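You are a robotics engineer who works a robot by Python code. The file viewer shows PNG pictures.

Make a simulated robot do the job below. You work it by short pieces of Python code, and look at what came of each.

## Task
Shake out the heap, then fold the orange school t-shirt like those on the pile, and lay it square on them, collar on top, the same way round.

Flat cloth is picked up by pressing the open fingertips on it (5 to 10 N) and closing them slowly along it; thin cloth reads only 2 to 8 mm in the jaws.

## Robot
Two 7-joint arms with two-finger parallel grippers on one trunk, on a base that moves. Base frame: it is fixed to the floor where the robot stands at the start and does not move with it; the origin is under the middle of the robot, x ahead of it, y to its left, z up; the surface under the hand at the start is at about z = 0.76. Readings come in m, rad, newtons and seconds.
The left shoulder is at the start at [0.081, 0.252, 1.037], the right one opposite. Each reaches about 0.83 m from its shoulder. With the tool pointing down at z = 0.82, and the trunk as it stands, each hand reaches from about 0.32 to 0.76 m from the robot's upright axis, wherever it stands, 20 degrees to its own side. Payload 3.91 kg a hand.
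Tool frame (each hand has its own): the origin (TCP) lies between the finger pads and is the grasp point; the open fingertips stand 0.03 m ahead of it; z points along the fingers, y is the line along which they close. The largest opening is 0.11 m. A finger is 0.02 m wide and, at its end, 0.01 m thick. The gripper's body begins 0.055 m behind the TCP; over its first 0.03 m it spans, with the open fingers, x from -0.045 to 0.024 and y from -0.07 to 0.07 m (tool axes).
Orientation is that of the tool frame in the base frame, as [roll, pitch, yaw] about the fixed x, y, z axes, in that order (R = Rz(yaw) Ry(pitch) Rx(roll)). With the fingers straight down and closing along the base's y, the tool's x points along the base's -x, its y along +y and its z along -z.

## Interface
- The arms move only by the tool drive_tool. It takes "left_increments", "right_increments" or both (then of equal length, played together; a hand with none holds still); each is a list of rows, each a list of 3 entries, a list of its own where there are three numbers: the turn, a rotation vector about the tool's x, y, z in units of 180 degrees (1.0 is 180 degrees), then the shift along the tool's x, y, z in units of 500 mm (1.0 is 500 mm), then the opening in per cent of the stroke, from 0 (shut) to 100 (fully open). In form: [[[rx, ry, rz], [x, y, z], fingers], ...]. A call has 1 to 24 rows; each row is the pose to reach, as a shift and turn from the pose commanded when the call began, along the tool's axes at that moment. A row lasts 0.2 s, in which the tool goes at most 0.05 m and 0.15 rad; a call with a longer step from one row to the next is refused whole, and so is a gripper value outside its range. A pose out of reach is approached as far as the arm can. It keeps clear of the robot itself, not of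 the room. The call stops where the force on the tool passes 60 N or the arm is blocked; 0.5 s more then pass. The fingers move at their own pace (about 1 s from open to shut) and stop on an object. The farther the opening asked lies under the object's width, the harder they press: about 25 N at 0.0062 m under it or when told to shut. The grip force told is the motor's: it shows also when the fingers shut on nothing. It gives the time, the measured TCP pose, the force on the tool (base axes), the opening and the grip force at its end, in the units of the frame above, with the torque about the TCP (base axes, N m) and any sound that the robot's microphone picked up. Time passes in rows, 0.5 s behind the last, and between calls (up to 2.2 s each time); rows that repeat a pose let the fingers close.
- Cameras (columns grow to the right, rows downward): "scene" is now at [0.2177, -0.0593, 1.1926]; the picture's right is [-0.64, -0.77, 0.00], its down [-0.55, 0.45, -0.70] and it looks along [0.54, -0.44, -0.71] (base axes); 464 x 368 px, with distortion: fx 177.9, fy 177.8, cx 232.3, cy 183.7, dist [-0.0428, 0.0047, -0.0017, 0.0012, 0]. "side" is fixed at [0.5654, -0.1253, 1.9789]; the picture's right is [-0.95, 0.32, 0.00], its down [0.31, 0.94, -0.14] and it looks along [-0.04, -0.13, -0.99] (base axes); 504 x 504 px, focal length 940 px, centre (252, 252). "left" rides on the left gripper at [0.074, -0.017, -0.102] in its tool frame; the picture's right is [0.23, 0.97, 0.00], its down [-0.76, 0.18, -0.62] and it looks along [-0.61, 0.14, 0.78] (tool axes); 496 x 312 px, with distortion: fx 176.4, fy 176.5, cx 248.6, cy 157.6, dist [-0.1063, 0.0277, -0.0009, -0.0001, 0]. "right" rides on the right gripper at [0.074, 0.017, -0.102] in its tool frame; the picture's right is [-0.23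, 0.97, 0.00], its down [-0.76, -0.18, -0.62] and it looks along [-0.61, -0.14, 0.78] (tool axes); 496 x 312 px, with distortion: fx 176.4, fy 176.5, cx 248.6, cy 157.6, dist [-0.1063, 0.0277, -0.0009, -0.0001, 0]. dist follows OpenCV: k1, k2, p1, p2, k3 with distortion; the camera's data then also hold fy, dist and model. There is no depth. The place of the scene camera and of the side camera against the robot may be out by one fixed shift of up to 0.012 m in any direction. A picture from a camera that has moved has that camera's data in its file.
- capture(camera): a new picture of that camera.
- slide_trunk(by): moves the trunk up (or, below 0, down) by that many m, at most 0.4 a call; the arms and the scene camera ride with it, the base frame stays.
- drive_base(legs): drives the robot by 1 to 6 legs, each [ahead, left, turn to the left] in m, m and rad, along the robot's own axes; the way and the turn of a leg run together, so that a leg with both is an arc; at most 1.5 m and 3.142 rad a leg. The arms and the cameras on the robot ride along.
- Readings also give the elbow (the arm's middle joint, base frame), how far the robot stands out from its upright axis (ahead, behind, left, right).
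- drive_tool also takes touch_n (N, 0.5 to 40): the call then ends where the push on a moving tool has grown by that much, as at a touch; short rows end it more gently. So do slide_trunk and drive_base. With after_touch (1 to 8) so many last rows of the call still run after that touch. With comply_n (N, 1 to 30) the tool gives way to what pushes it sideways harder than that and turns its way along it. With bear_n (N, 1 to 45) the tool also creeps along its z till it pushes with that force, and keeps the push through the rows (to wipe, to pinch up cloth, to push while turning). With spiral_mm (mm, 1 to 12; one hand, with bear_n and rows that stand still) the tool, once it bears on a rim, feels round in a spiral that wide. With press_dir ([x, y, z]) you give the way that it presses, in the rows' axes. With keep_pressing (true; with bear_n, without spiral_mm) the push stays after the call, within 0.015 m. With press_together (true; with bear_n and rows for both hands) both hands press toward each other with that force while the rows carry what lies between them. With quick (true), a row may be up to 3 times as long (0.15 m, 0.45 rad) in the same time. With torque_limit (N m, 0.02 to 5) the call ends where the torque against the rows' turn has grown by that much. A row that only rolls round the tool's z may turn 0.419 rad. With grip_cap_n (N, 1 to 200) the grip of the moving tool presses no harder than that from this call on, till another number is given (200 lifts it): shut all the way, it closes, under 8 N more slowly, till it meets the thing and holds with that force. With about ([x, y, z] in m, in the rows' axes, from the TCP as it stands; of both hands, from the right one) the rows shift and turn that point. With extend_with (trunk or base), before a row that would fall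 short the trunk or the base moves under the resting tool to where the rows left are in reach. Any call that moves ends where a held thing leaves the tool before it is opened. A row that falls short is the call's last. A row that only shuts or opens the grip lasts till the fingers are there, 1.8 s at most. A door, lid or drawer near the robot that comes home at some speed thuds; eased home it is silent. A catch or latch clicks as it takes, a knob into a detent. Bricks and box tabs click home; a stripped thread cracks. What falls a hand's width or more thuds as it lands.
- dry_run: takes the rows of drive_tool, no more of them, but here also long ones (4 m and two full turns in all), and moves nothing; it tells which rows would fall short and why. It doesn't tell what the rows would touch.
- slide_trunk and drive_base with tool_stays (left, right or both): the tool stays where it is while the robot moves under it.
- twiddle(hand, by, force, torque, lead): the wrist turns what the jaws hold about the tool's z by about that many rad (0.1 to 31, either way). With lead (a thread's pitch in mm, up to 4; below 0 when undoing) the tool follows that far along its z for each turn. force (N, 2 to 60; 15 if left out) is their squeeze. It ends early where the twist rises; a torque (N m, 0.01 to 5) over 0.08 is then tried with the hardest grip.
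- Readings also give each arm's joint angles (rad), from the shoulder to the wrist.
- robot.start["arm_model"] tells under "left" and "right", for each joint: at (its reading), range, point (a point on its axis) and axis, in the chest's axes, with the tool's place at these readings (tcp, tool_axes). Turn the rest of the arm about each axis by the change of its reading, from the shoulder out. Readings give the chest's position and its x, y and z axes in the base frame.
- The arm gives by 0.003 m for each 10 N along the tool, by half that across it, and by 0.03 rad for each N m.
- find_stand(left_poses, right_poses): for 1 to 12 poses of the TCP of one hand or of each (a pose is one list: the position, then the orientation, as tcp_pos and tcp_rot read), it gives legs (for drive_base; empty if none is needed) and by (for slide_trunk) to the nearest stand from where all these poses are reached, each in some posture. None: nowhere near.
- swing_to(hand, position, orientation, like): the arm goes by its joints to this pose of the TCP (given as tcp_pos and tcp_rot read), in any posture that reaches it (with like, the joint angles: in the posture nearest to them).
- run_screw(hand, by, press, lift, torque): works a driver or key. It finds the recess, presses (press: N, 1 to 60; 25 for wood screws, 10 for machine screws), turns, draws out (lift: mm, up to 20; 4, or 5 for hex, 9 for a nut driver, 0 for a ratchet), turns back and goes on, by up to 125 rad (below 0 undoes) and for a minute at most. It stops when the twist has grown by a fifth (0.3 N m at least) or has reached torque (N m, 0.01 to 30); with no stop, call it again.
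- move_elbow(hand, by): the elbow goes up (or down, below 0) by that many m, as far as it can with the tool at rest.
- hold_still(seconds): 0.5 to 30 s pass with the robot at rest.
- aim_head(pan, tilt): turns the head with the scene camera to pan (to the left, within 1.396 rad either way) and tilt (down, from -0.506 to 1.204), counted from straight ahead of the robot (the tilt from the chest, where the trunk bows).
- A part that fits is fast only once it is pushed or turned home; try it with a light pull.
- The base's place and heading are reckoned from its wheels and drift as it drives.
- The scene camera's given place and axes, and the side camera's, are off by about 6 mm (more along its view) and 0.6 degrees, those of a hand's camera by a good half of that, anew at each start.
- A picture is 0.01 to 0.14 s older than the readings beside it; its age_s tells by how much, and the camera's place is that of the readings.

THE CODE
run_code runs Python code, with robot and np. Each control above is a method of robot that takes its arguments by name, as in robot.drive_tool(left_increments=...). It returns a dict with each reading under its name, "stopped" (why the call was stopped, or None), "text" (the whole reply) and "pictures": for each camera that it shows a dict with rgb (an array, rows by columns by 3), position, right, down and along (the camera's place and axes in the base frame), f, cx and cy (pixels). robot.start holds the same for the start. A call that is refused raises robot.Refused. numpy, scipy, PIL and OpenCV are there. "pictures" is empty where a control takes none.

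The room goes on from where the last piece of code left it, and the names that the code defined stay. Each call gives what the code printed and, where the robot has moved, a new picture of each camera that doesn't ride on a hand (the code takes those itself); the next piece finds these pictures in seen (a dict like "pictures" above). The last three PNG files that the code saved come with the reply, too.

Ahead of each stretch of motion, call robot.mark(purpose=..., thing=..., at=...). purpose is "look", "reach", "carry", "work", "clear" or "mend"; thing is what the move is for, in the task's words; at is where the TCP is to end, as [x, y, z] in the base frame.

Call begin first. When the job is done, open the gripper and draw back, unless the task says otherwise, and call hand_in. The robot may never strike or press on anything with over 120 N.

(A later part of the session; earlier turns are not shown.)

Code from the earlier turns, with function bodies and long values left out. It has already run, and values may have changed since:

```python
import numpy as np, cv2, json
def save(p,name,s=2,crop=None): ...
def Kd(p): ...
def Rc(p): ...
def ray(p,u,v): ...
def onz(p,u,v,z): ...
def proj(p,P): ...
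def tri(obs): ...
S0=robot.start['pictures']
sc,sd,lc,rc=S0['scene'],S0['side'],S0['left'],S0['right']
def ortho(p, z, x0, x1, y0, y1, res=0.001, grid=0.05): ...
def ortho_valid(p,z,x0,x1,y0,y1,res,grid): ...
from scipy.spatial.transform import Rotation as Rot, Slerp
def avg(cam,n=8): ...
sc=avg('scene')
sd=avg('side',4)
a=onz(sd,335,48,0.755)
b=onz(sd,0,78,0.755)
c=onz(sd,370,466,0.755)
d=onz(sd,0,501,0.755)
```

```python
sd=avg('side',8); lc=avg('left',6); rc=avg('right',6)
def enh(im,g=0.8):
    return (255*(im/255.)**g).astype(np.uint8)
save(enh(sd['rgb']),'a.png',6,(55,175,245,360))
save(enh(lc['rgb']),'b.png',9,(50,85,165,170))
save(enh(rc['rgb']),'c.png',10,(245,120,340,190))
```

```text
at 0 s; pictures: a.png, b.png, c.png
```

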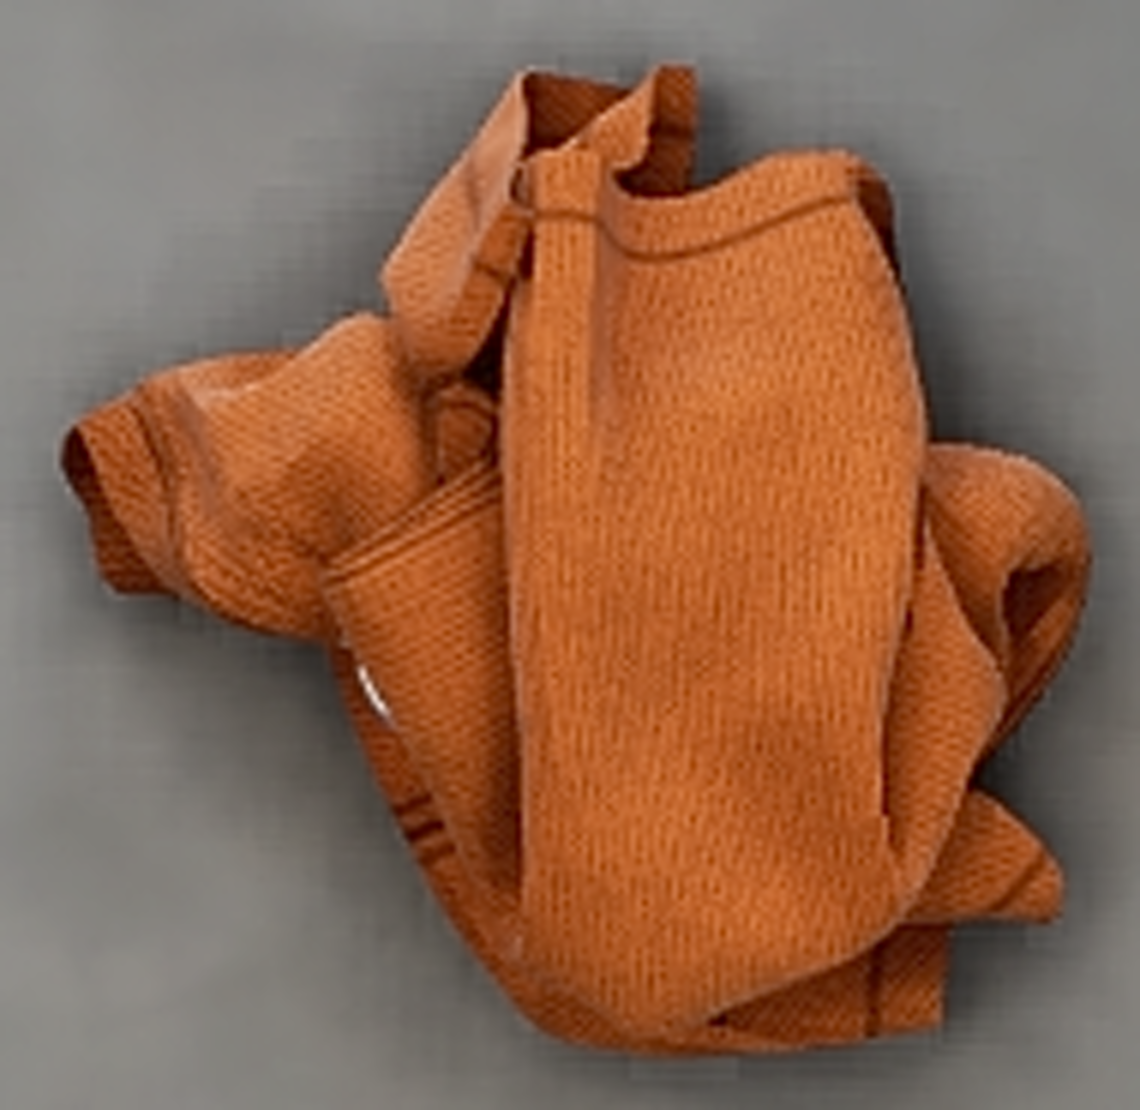

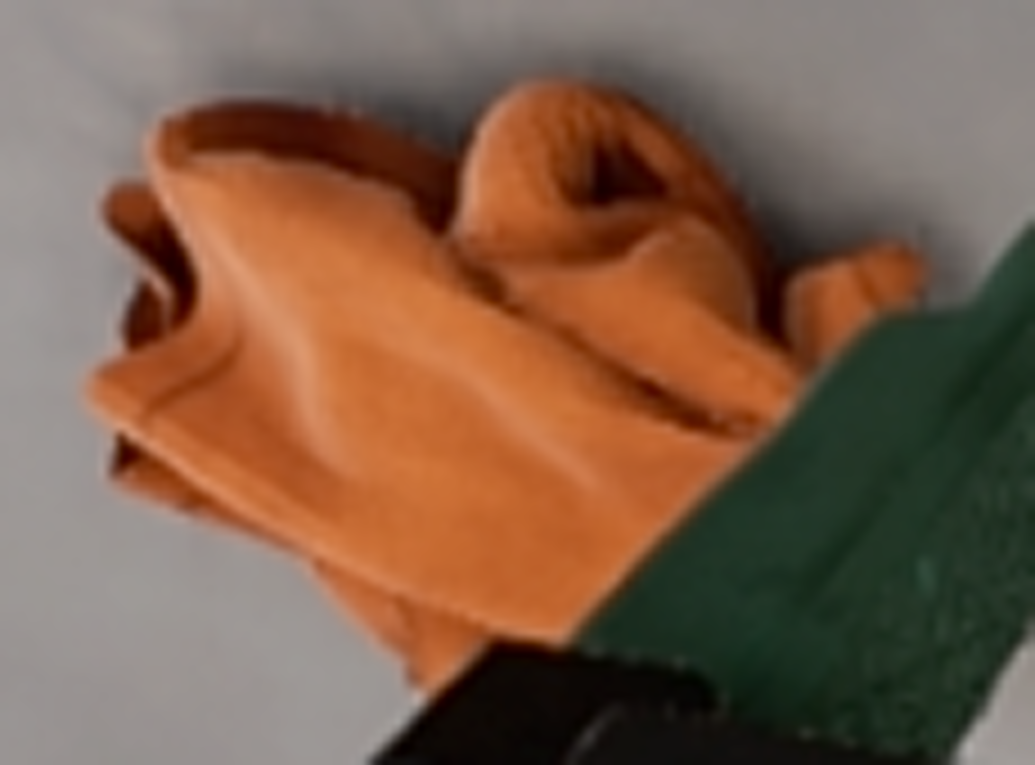

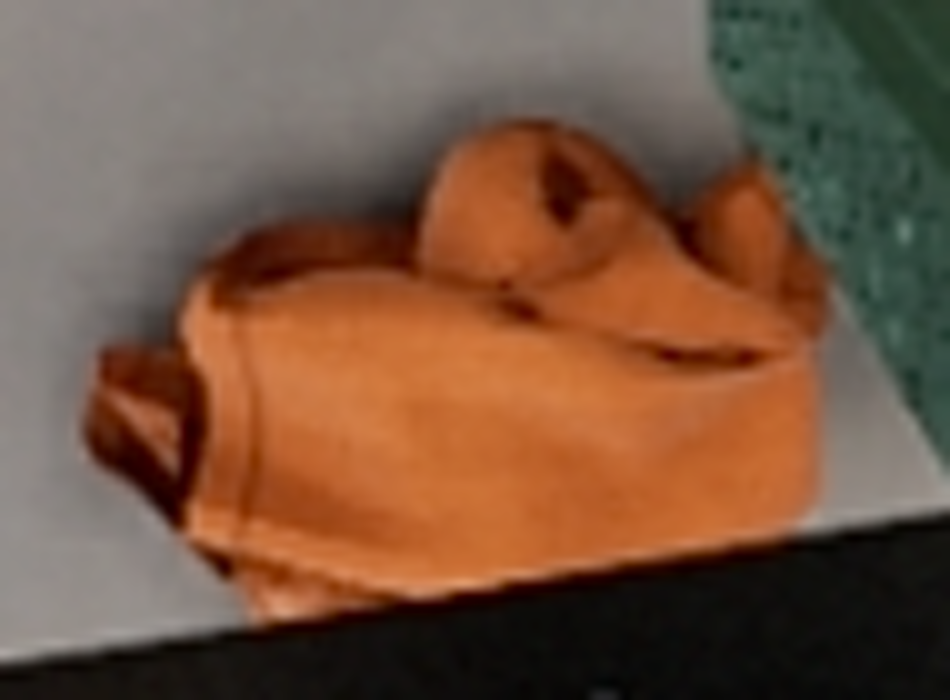

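```python
TH=np.radians(-13.15); T0=np.array([0.316,-0.517,0.]); U=np.array([np.cos(TH),np.sin(TH),0]); V=np.array([-np.sin(TH),np.cos(TH),0]); Z=np.array([0,0,1.])
RT=np.c_[U,V,Z]
def W(u,v,z): return T0+u*U+v*V+z*Z
def Tb(P): return (np.array(P)-T0)@RT
st=dict(robot.start)
def upd(r,show=True):
    for k,v in r.items():
        if k not in('pictures',): st[k]=v
    if show:
        print('t',r.get('time_s'),'stopped',r.get('stopped'))
        for h in('left','right'):
            if h+'_tcp_pos' in r:
                print(h,'tab',Tb(r[h+'_tcp_pos']),'F',r[h+'_wrist_force'],'gap',r[h+'_finger_gap'],'gf',r[h+'_gripper_force'],'q',r[h+'_joint angles'])
    return r
def leg_to(x,y,th,frm=None):
    x0,y0,t0=frm if frm is not None else st['robot x, y, heading']
    d=np.array([[np.cos(t0),np.sin(t0)],[-np.sin(t0),np.cos(t0)]])@np.array([x-x0,y-y0]); w=th-t0
    if abs(w)>1e-4:
        Vm=np.array([[np.sin(w),-(1-np.cos(w))],[1-np.cos(w),np.sin(w)]])/w; d=np.linalg.solve(Vm,d)
    return [float(d[0]),float(d[1]),float(w)]
P=W(-0.33,0.28,0); print(P,leg_to(P[0],P[1],TH))
robot.mark(purpose='reach',thing='heap (orange t-shirt)',at=[0.68,-0.33,0.85])
r=upd(robot.drive_base(legs=[leg_to(P[0],P[1],TH)])); print(r['text'])
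r=upd(robot.aim_head(pan=0.0,tilt=0.75),False)
sc=avg('scene',4); lc=avg('left',4); rc=avg('right',4)
save(sc,'a.png',3); save(np.vstack([lc['rgb'],rc['rgb']]),'b.png',2)
```

```text
[ 0.0584 -0.1693  0.    ] [0.08024040596219328, -0.1609080838540166, -0.22951079663725435]
t 2.4 stopped None
left tab [0.1003 0.266  1.01  ] F [0.1, -0.1, 0.2] gap 0.11 gf 0.1 q [2.405, 0.18, -1.354, 1.695, -1.286, 1.796, -1.573]
right tab [ 0.0159 -0.0745  1.0645] F [0.1, -0.1, -0.2] gap 0.11 gf 0.1 q [0.538, 2.0, 0.585, 2.154, -0.925, 1.728, -2.36]
time_s: 2.4
left_tcp_pos: [0.4742, -0.2808, 1.01]
left_tcp_rot: [3.138, -0.005, 2.906]
left_wrist_force: [0.1, -0.1, 0.2]
left_torque: [0.01, 0.01, 0.0]
left_finger_gap: 0.11
left_gripper_force: 0.1
left_joint angles: [2.405, 0.18, -1.354, 1.695, -1.286, 1.796, -1.573]
left_elbow: [0.515, 0.0149, 1.1239]
right_tcp_pos: [0.3145, -0.5932, 1.0645]
right_tcp_rot: [-3.136, 0.002, 2.902]
right_wrist_force: [0.1, -0.1, -0.2]
right_torque: [0.0, 0.0, 0.0]
right_finger_gap: 0.11
right_gripper_force: 0.1
right_joint angles: [0.538, 2.0, 0.585, 2.154, -0.925, 1.728, -2.36]
right_elbow: [0.0448, -0.727, 1.1888]
trunk travel left (down, up): [-0.298, 0.216]
robot x, y, heading: [0.0587, -0.1683, -0.227]
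stands out: [0.49, 0.32, 0.34, 0.63]
chest position: [0.1219, -0.183, 1.0481]
chest axes: [[0.8098, -0.1901, -0.555], [0.2287, 0.9735, 0.0004], [0.5402, -0.1273, 0.8318]]
head pan, tilt: [-0.688, 0.796]
at 4 s; pictures: scene, side, a.png, b.png
```

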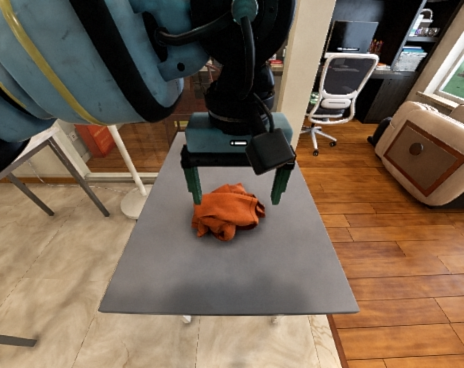

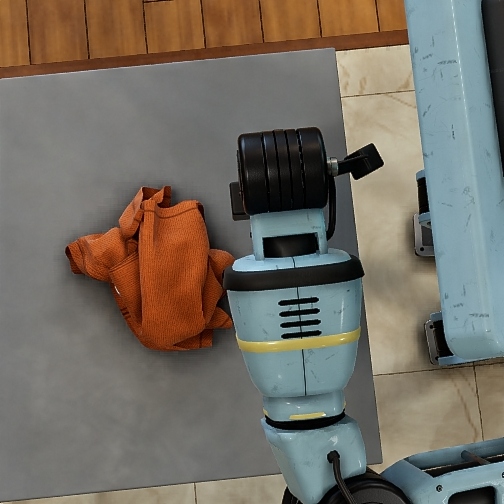

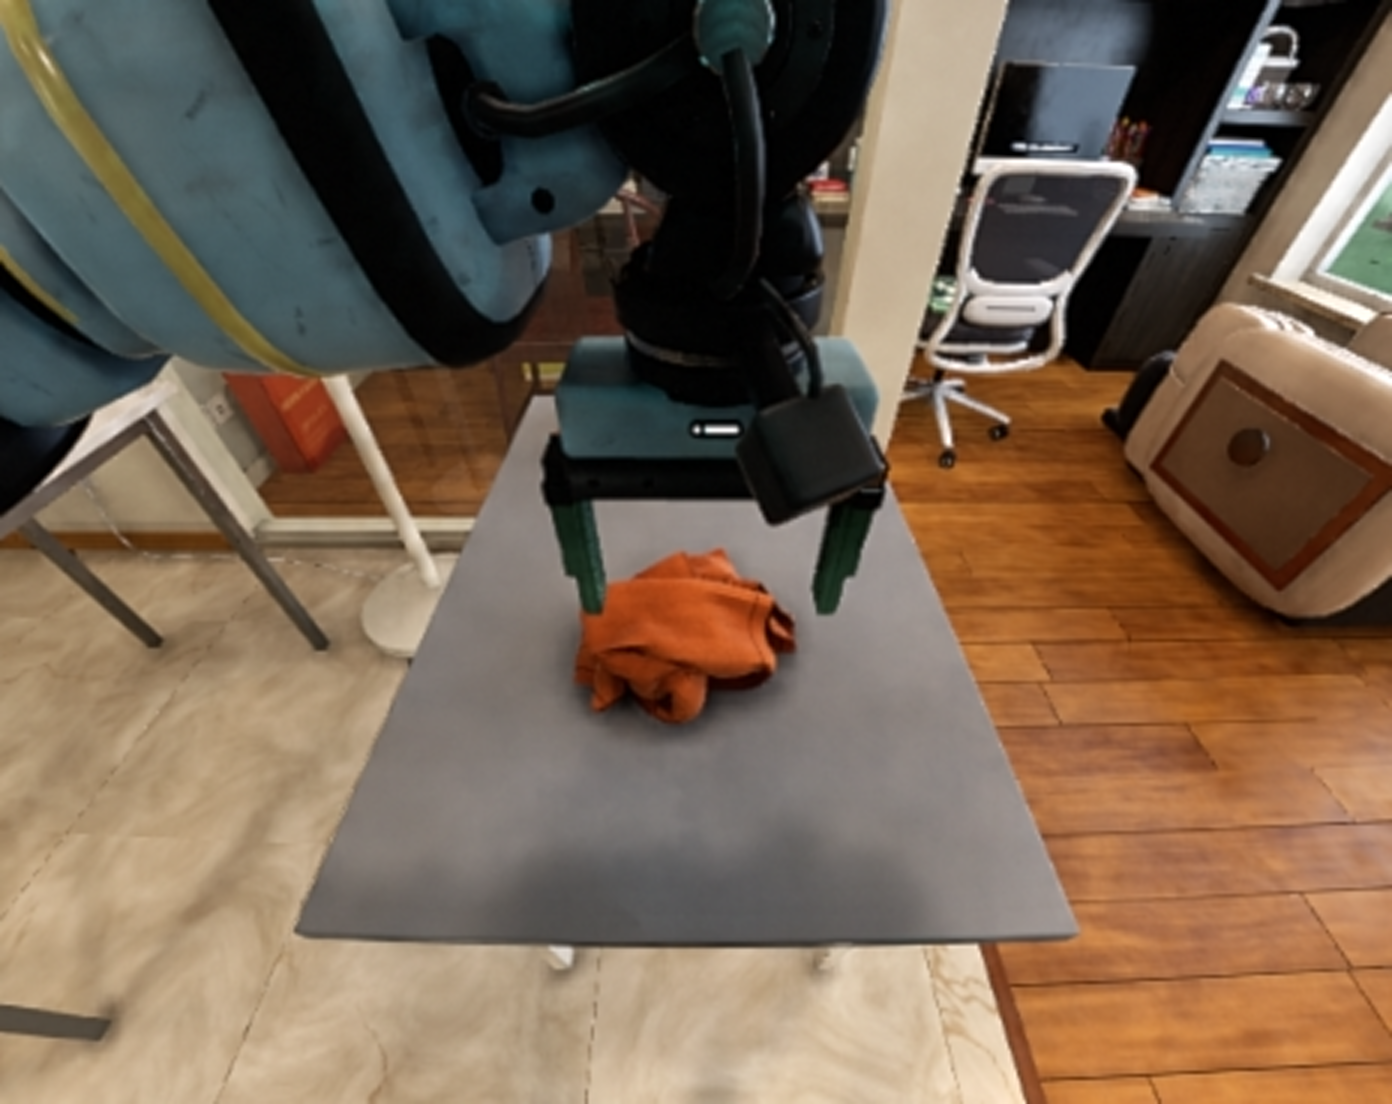

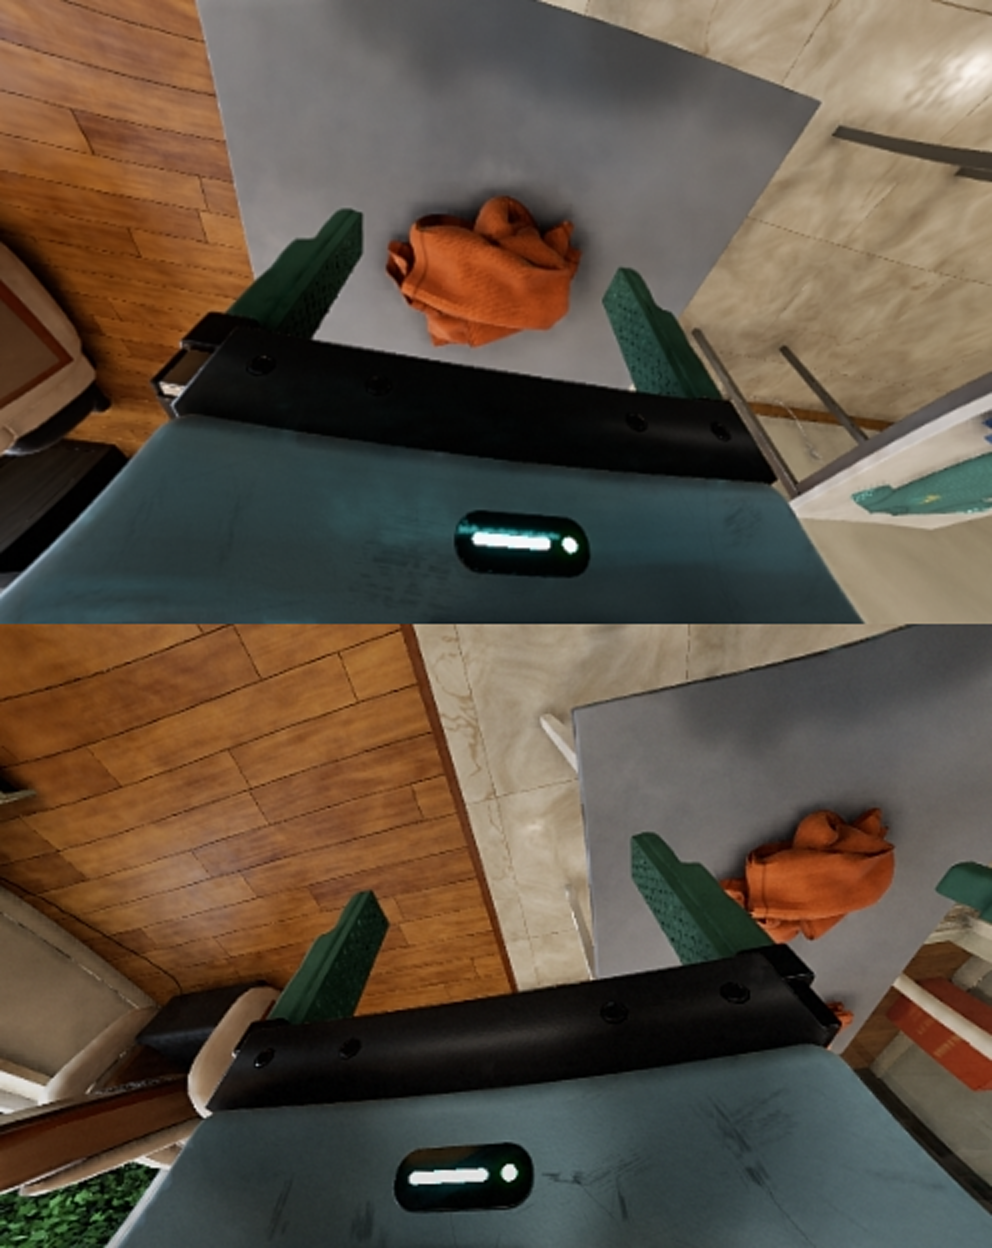

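```python
def Rm(rpy): return Rot.from_euler('xyz',rpy).as_matrix()
RD=np.diag([-1.,1,-1])
def ori(yaw=0,pitch=0,roll=0):
    # table frame; yaw about up (deg), pitch>0 tips fingers toward heading (+u at yaw 0), roll>0 tips fingers to the left
    return RT@Rot.from_euler('z',yaw,degrees=True).as_matrix()@Rot.from_euler('y',-pitch,degrees=True).as_matrix()@Rot.from_euler('x',roll,degrees=True).as_matrix()@RD
grip={'left':100,'right':100}
def cur(h): return np.array(st[h+'_tcp_pos'],float),Rm(st[h+'_tcp_rot'])
def seg_n(a,b,v,w):
    return max(np.linalg.norm(b[0]-a[0])/v,Rot.from_matrix(a[1].T@b[1]).magnitude()/w)
def plan(keys,v=0.04,w=0.12,ease=True,start=None):
    # keys: {hand:[(pos,R,grip),...]} equal count; returns sampled world poses
    hs=list(keys); K={}
    for h in hs:
        p,R=cur(h) if not start else start[h][:2]; L=[(p,R,grip[h])]
        for k in keys[h]:
            L.append((np.array(k[0],float) if k[0] is not None else L[-1][0],k[1] if k[1] is not None else L[-1][1],k[2] if len(k)>2 and k[2] is not None else L[-1][2]))
        K[h]=L
    m=len(K[hs[0]])-1
    d=np.array([max(max(seg_n(K[h][i],K[h][i+1],v,w) for h in hs),1e-3) for i in range(m)])
    cum=np.r_[0,np.cumsum(d)]; T=cum[-1]
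    if ease and T>2:
        n=int(np.ceil(T+1)); sp=np.ones(n); sp[0]=sp[-1]=0.5; s=np.cumsum(sp)/sp.sum()*T
    else:
        n=max(1,int(np.ceil(T))); s=np.arange(1,n+1)/n*T
    out={h:[] for h in hs}
    for x in s:
        i=min(np.searchsorted(cum,x-1e-9)-1,m-1); i=max(i,0); f=min(1,(x-cum[i])/d[i])
        for h in hs:
            a,b=K[h][i],K[h][i+1]
            R=a[1]@Rot.from_rotvec(Rot.from_matrix(a[1].T@b[1]).as_rotvec()*f).as_matrix()
            out[h].append((a[0]+(b[0]-a[0])*f,R,a[2]+(b[2]-a[2])*f))
    return out
def rows_of(h,poses,base=None):
    p0,R0=base if base is not None else cur(h)
    return [[[float(x) for x in Rot.from_matrix(R0.T@R).as_rotvec()/np.pi],[float(x) for x in R0.T@(p-p0)/0.5],float(np.clip(g,0,100))] for p,R,g in poses]
def dry(S):
    n=len(next(iter(S.values()))); idx=np.unique(np.linspace(0,n-1,min(n,24)).round().astype(int))
    return robot.dry_run(**{h+'_increments':rows_of(h,[S[h][i] for i in idx]) for h in S})['text']
def play(S,show=True,**kw):
    n=len(next(iter(S.values()))); k=int(np.ceil(n/24)); b=np.linspace(0,n,k+1).round().astype(int)
    for i in range(k):
        r=robot.drive_tool(**{h+'_increments':rows_of(h,S[h][b[i]:b[i+1]]) for h in S},**kw)
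        for h in S: grip[h]=S[h][b[i+1]-1][2]
        upd(r,show and (i==k-1 or r['stopped']))
        if r['stopped']: break
    return r
def move(v=0.04,w=0.12,show=True,opts={},**keys): return play(plan(keys,v,w),show,**opts)
def orthoT(p,z,u0,u1,v0,v1,res=0.001,grid=0.05,g=1.0):
    us=np.arange(u1,u0,-res); vs=np.arange(v1,v0,-res)
    Vv,Uu=np.meshgrid(vs,us)
    P=T0+Uu.ravel()[:,None]*U+Vv.ravel()[:,None]*V+z*Z
    uv=proj(p,P).astype(np.float32)
    im=np.ascontiguousarray(enh(cv2.remap(p['rgb'],uv[:,0].reshape(Uu.shape),uv[:,1].reshape(Uu.shape),cv2.INTER_CUBIC),g))
    if grid:
        for x in np.arange(np.ceil(u0/grid)*grid,u1,grid):
            r=int(round((u1-x)/res)); cv2.putText(im,'%.2f'%x,(2,r+4),0,0.4,(255,255,0),1)
            for y in np.arange(np.ceil(v0/grid)*grid,v1,grid):
                c=int(round((v1-y)/res)); cv2.circle(im,(c,r),1,(0,255,255),-1)
        for y in np.arange(np.ceil(v0/grid)*grid,v1,grid):
            c=int(round((v1-y)/res)); cv2.putText(im,'%.2f'%y,(c-15,12),0,0.4,(255,255,0),1)
    return im
S=plan({'left':[(W(0.34,0.27,0.93),ori(0),80)]})
print(dry(S))
robot.mark(purpose='reach',thing='orange t-shirt in the heap',at=list(W(0.33,0.26,0.80)))
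r=play(S)
lc=avg('left',4); sc=avg('scene',4)
save(enh(lc['rgb']),'a.png',5,(130,20,370,210))
```

```text
left hand would fall short: row 8 (row 8: the arm would meet the robot's body; short by 0.015 m and 0.0 rad; no clear posture reaches the last pose from here; it does with the base 0.1 m ahead and 0.0 to the left; it does with the tool turned by [-0.122, -0.506, 0.0] rad about the base axes; with extend_with the robot looks for a place from which the rows are in reach)
t 6.0 stopped None
left tab [0.3254 0.2704 0.9344] F [0.2, 0.0, 0.1] gap 0.0893 gf 0.1 q [2.306, -0.202, -1.555, 0.463, -1.494, 1.693, -2.475]
right tab [ 0.0158 -0.0742  1.0648] F [0.2, -0.2, 0.1] gap 0.11 gf 0.1 q [0.538, 2.0, 0.583, 2.154, -0.925, 1.726, -2.36]
at 6 s; pictures: scene, side, a.png
```

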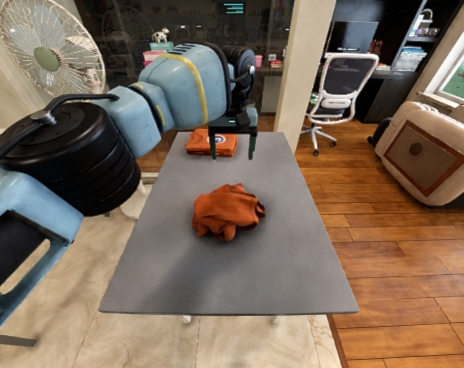

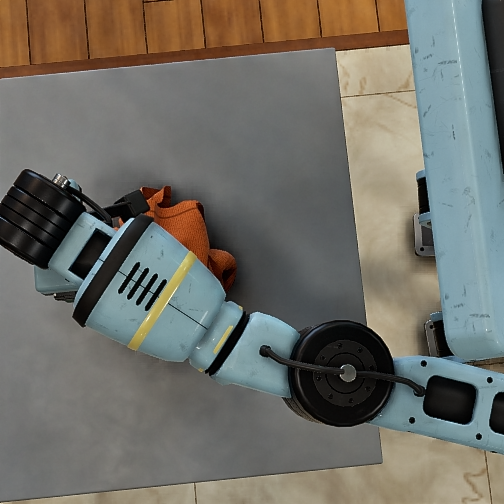

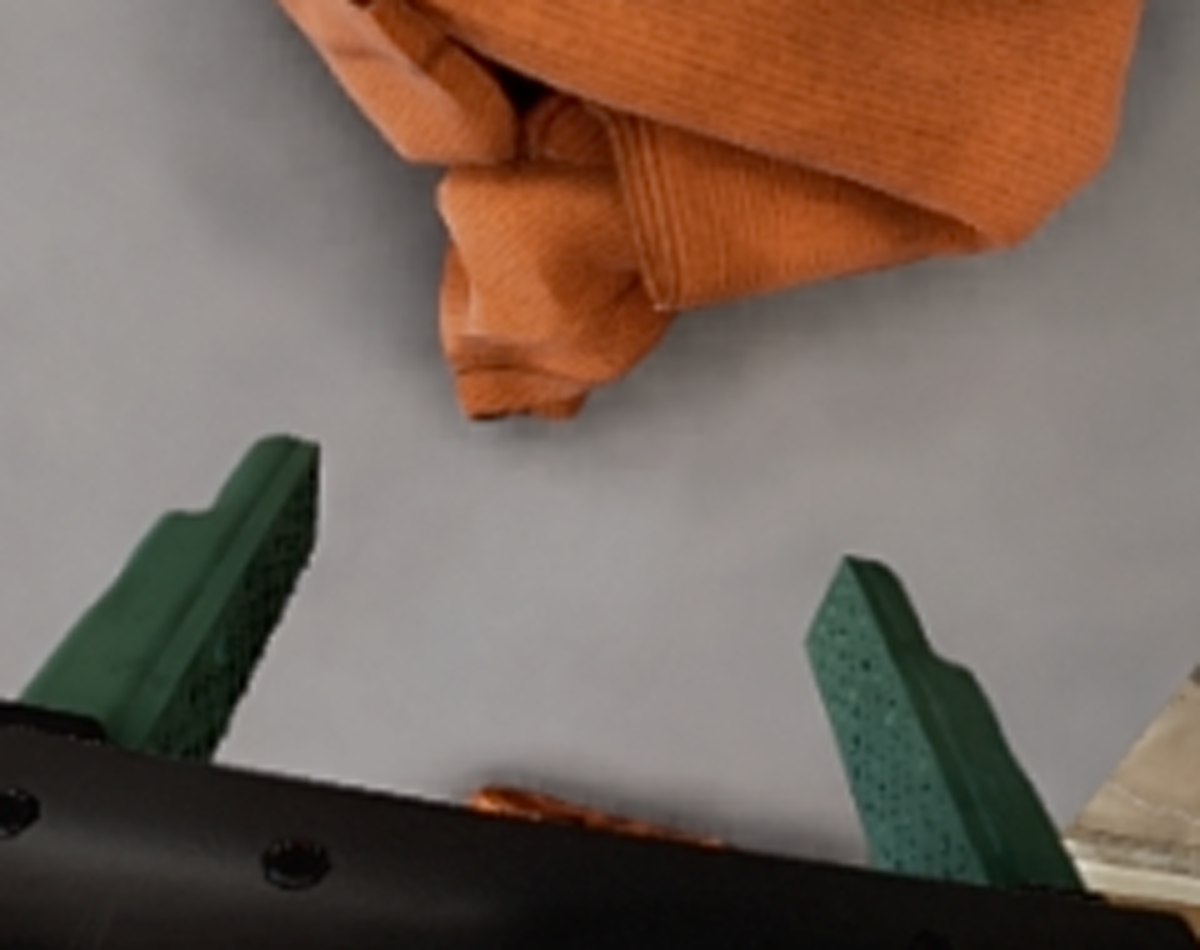

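```python
def L5(x,y): return (lc,130+(x+.5)/5-.5,20+(y+.5)/5-.5)
def S6(x,y): return (sd,55+(x+.5)/6-.5,175+(y+.5)/6-.5)
for nm,o in dict(collar=[L5(660,308),S6(325,578)],bump=[L5(442,178),S6(360,315)],cuff=[L5(470,415),S6(68,445)],cuff2=[L5(575,415),S6(105,590)],hemc=[L5(405,158),S6(382,280)]).items():
    P,e=tri(o); print(nm,Tb(P),e)
AM=robot.start['arm_model']
def fk(h,q):
    m=AM[h]; T=np.eye(4); pts=[]
    for i in range(7):
        R=Rot.from_rotvec(np.array(m['axis'][i])/np.linalg.norm(m['axis'][i])*(q[i]-m['at'][i])).as_matrix(); p=np.array(m['point'][i])
        pts.append((T@np.r_[p,1])[:3])
        A=np.eye(4);A[:3,:3]=R;A[:3,3]=p-R@p; T=T@A
    return (T@np.r_[m['tcp'],1])[:3],T[:3,:3]@np.array(m['tool_axes']).T,np.array(pts)
def chest(): return np.array(st['chest position']),np.array(st['chest axes']).T
c,Rch=chest(); p,R,pts=fk('left',st['left_joint angles']); print(c+Rch@p,st['left_tcp_pos']); print(Rch@R-cur('left')[1]); print(Tb(c+pts@Rch.T))
from scipy.optimize import least_squares
def ik(h,p,R,q0=None,ch=None,n=1):
    c,Rch=ch if ch is not None else chest(); pl=Rch.T@(p-c); Rl=Rch.T@R
    lo,hi=np.array(AM[h]['range']).T; lo=lo+0.05; hi=hi-0.05; lo[1]=-0.2; lo[3]=0.3
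    q0=np.array(st[h+'_joint angles'] if q0 is None else q0); best=None
    for i in range(n):
        qi=np.clip(q0,lo+1e-3,hi-1e-3) if i==0 else np.random.uniform(lo,hi)
        def f(q):
            a,b,_=fk(h,q); return np.r_[a-pl,0.2*Rot.from_matrix(Rl.T@b).as_rotvec(),0.001*(q-qi)]
        s=least_squares(f,qi,bounds=(lo,hi),max_nfev=60); e=np.linalg.norm(s.fun[:6])
        if best is None or e<best[0]: best=(e,s.x)
        if e<1e-3: break
    return best
save(orthoT(sd,0.785,0.15,0.45,0.12,0.42,0.0003,0.02,0.8),'a.png',1)
save(orthoT(lc,0.785,0.15,0.45,0.12,0.42,0.0003,0.02,0.8),'b.png',1)
```

```text
collar [0.3146 0.2821 0.797 ] [array([-2.9,  4.6]), array([5.2, 1.5])]
bump [0.3206 0.2026 0.6541] [array([-2.7,  3.8]), array([5.7, 2.5])]
cuff [0.3912 0.2318 0.6939] [array([-1.2,  0.4]), array([0.9, 1.6])]
cuff2 [0.3789 0.2702 0.7105] [array([-2.5,  1.7]), array([3.3, 2.8])]
hemc [0.3512 0.1465 0.3987] [array([-1.4,  1.1]), array([2.5, 2.1])]
[ 0.6943 -0.3275  0.9348] [0.6944, -0.3277, 0.9344]
[[ 0.0004  0.0015  0.0006]
 [ 0.0014 -0.0003 -0.0008]
 [-0.0007 -0.0006  0.    ]]
[[-0.2482  0.4635  1.0373]
 [-0.2481  0.5335  1.0373]
 [-0.1514  0.5133  1.0517]
 [ 0.0682  0.4368  1.0847]
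 [ 0.163   0.3997  1.0991]
 [ 0.3252  0.2705  1.1247]
 [ 0.3252  0.2705  1.0697]]
at 6 s; pictures: a.png, b.png
```

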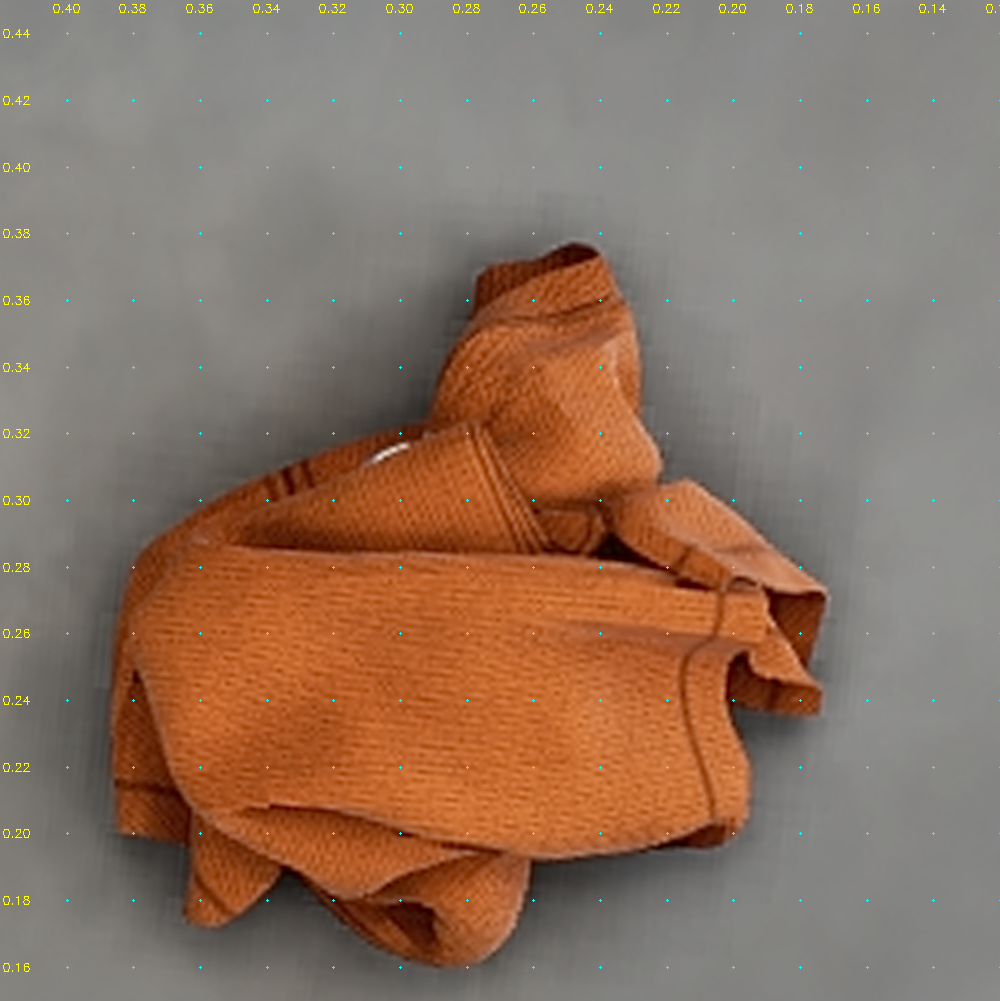

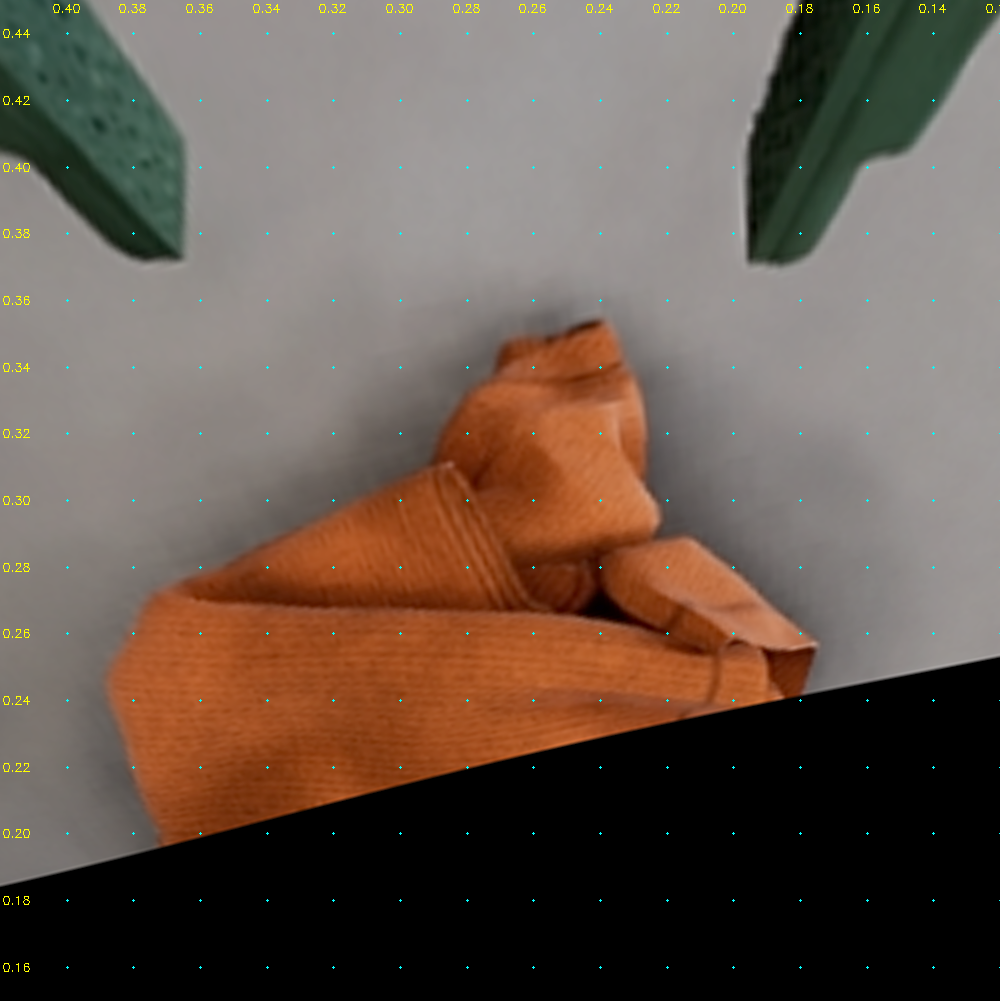

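```python
def tip(u,v,z,R): return W(u,v,z)-0.03*R[:,2]
def tipnow(h):
    p,R=cur(h); return Tb(p+0.03*R[:,2])
R1=ori(-25,15)
S=plan({'left':[(tip(0.326,0.254,0.85,R1),R1,68),(tip(0.322,0.254,0.785,R1),R1,68)]},v=0.035)
t=dry(S); print(t)
if 'short' not in t:
    r=play(S)
    lc=avg('left',2); save(enh(lc['rgb']),'a.png',4,(130,20,370,210))
    r=move(left=[(tip(0.322,0.254,0.745,R1),R1,68)],v=0.006,opts=dict(touch_n=4))
    print(r['text']); print(tipnow('left'))
    lc=avg('left',2); save(enh(lc['rgb']),'b.png',4,(130,20,370,210))
```

```text
every row is in reach
t 7.9 stopped None
left tab [0.3156 0.2567 0.8139] F [0.4, 0.0, 0.5] gap 0.0752 gf 0.0 q [2.126, 0.059, -1.649, 1.08, -1.716, 1.267, -2.519]
right tab [ 0.0159 -0.0743  1.0647] F [0.1, 0.0, 0.2] gap 0.11 gf 0.1 q [0.538, 2.0, 0.583, 2.154, -0.925, 1.726, -2.36]
t 9.8 stopped stopped in row 6 (left hand): the force on the tool changed by as much as was asked; the commanded pose now lies on the row's line, as far along as the tool got
left tab [0.3145 0.2568 0.7909] F [0.3, -0.4, 0.9] gap 0.0752 gf 0.4 q [2.089, 0.058, -1.665, 1.072, -1.735, 1.232, -2.525]
right tab [ 0.0156 -0.0744  1.0647] F [0.0, -0.1, 0.0] gap 0.11 gf 0.0 q [0.538, 2.0, 0.583, 2.154, -0.925, 1.726, -2.36]
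time_s: 9.8
left_tcp_pos: [0.6807, -0.3385, 0.7909]
left_tcp_rot: [-3.14, 0.264, 2.473]
left_wrist_force: [0.3, -0.4, 0.9]
left_torque: [-0.03, 0.05, -0.01]
left_finger_gap: 0.0752
left_gripper_force: 0.4
left_joint angles: [2.089, 0.058, -1.665, 1.072, -1.735, 1.232, -2.525]
left_elbow: [0.5179, -0.0281, 1.0109]
right_tcp_pos: [0.3143, -0.593, 1.0647]
right_tcp_rot: [-3.136, 0.004, 2.902]
right_wrist_force: [0.0, -0.1, 0.0]
right_torque: [0.01, -0.01, 0.01]
right_finger_gap: 0.11
right_gripper_force: 0.0
right_joint angles: [0.538, 2.0, 0.583, 2.154, -0.925, 1.726, -2.36]
right_elbow: [0.0448, -0.727, 1.1888]
left joints allow a turn about the tool's z of: [0.349, -5.934]
trunk travel left (down, up): [-0.299, 0.216]
robot x, y, heading: [0.0587, -0.1685, -0.227]
stands out: [0.68, 0.32, 0.32, 0.63]
chest position: [0.1218, -0.1828, 1.0484]
chest axes: [[0.8101, -0.1904, -0.5546], [0.2289, 0.9735, 0.0], [0.5398, -0.1269, 0.8321]]
head pan, tilt: [-0.002, 0.752]
stopped in row 6 (left hand): the force on the tool changed by as much as was asked; the commanded pose now lies on the row's line, as far along as the tool got
[0.3216 0.2534 0.7619]
at 10 s; pictures: scene, side, a.png, b.png
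```

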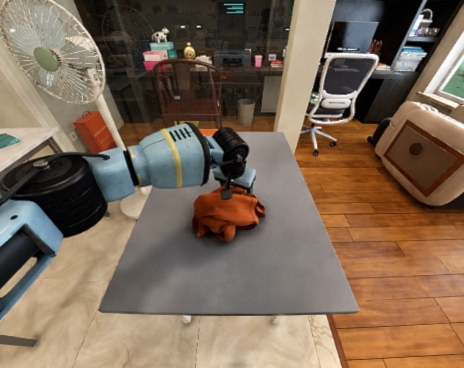

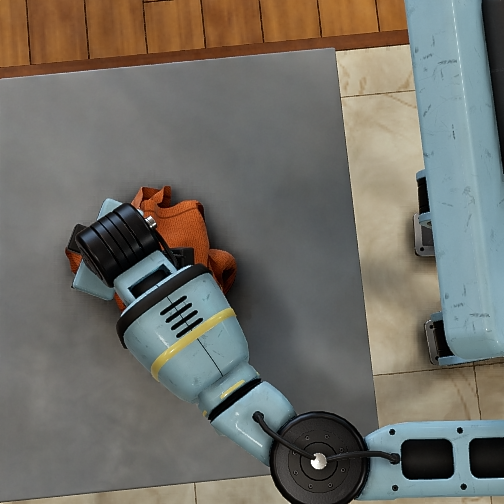

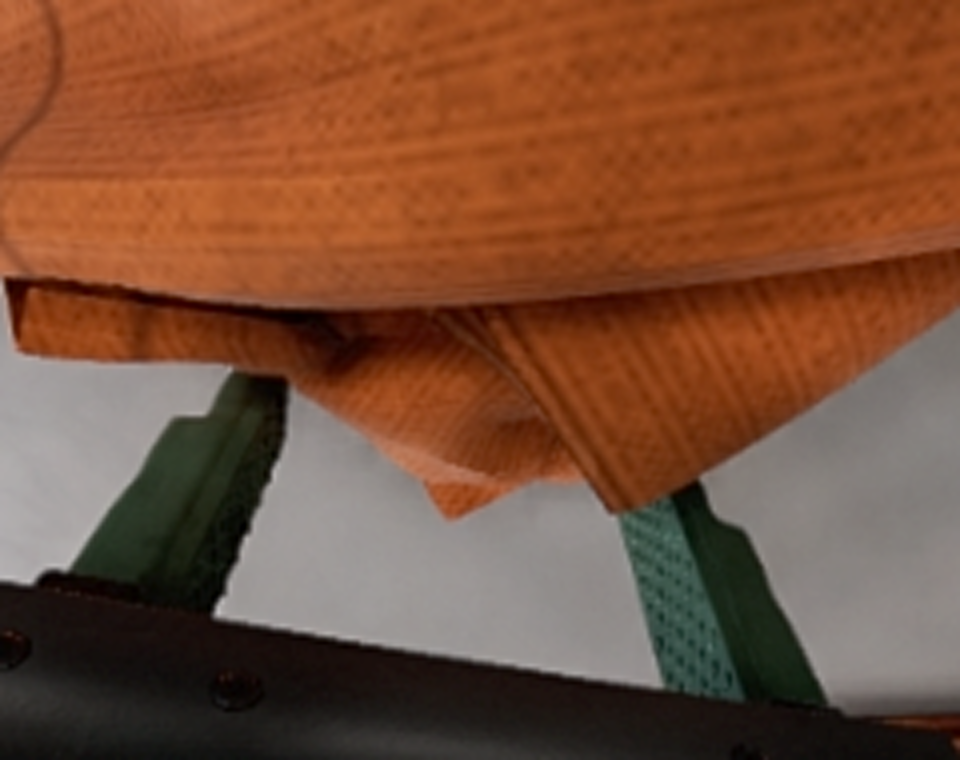

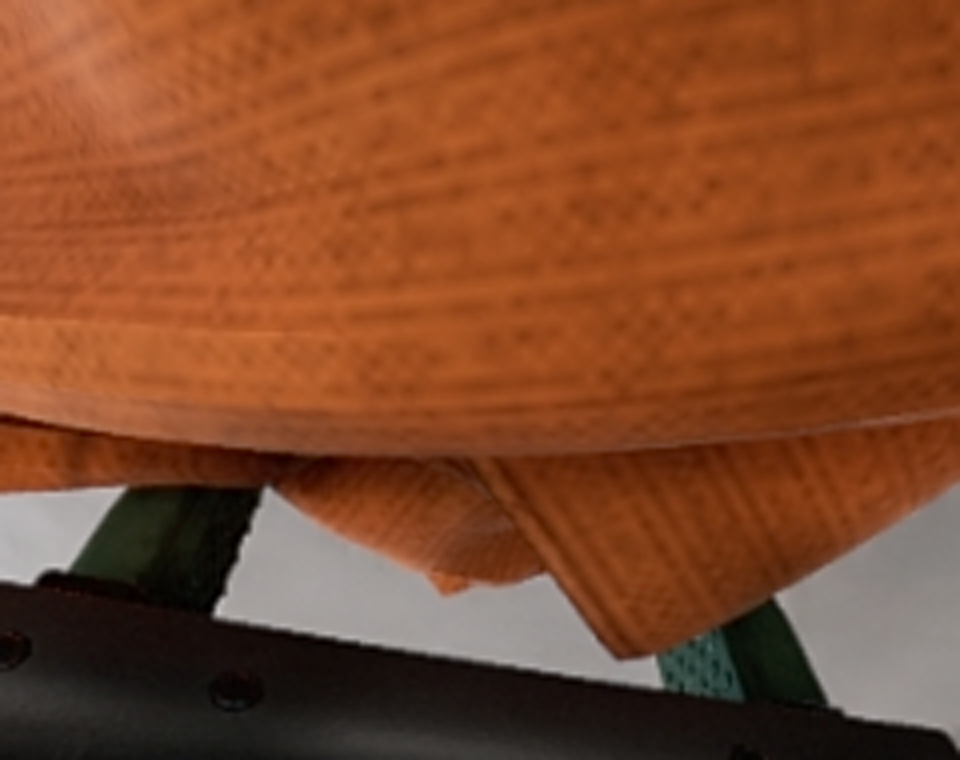

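```python
def shut(hs,g=0,n=5,**kw):
    S={h:[(cur(h)[0],cur(h)[1],grip[h]+(g-grip[h])*min(1,(i+1)/(n-1))) for i in range(n)] for h in hs}
    return play(S,**kw)
r=shut(['left'])
R2=ori(-45,45); R3=ori(-55,70)
S=plan({'left':[(W(0.29,0.27,0.95),ori(-30,20),0),(W(0.25,0.29,1.15),R2,0),(W(0.22,0.30,1.38),R3,0)]})
print(len(S['left']),dry(S))
```

```text
t 17.1 stopped None
left tab [0.3147 0.258  0.7911] F [0.3, 0.1, 0.7] gap 0.0077 gf 17.6 q [2.089, 0.063, -1.665, 1.077, -1.735, 1.232, -2.525]
right tab [ 0.0158 -0.0743  1.0647] F [0.1, 0.0, 0.0] gap 0.11 gf 0.0 q [0.538, 2.0, 0.583, 2.154, -0.925, 1.726, -2.36]
16 every row is in reach
at 17 s; pictures: scene, side
```

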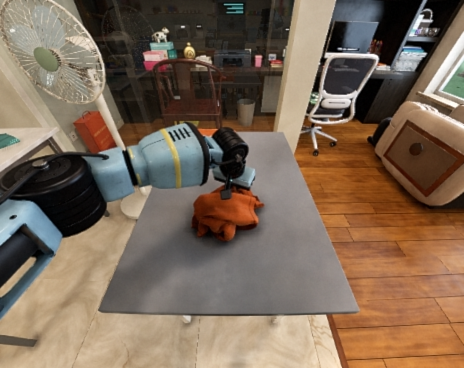

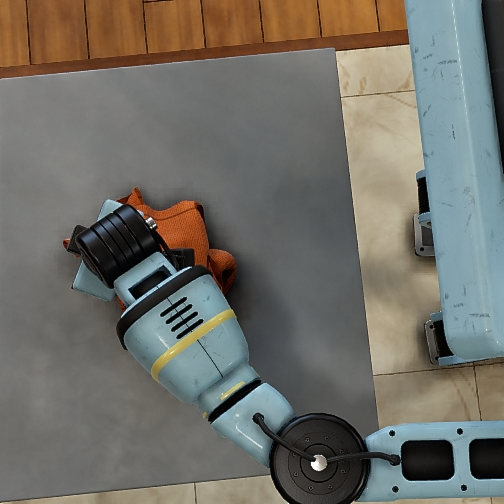

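```python
robot.mark(purpose='work',thing='shake out the heap',at=list(W(0.22,0.30,1.38)))
r=play(S)
r=upd(robot.aim_head(pan=0.0,tilt=0.3),False)
sc=avg('scene',3); lc=avg('left',2); rc=avg('right',2)
save(enh(sc['rgb']),'a.png',3); save(enh(np.vstack([lc['rgb'],rc['rgb']])),'b.png',2)
```

```text
t 20.8 stopped None
left tab [0.2215 0.2978 1.3803] F [0.6, -0.5, 0.8] gap 0.0077 gf 17.2 q [2.681, 0.344, -0.988, 1.237, -1.461, 1.203, -2.96]
right tab [ 0.0158 -0.0743  1.0647] F [0.0, 0.1, 0.0] gap 0.11 gf 0.0 q [0.538, 2.0, 0.583, 2.154, -0.925, 1.728, -2.36]
at 22 s; pictures: scene, side, a.png, b.png
```

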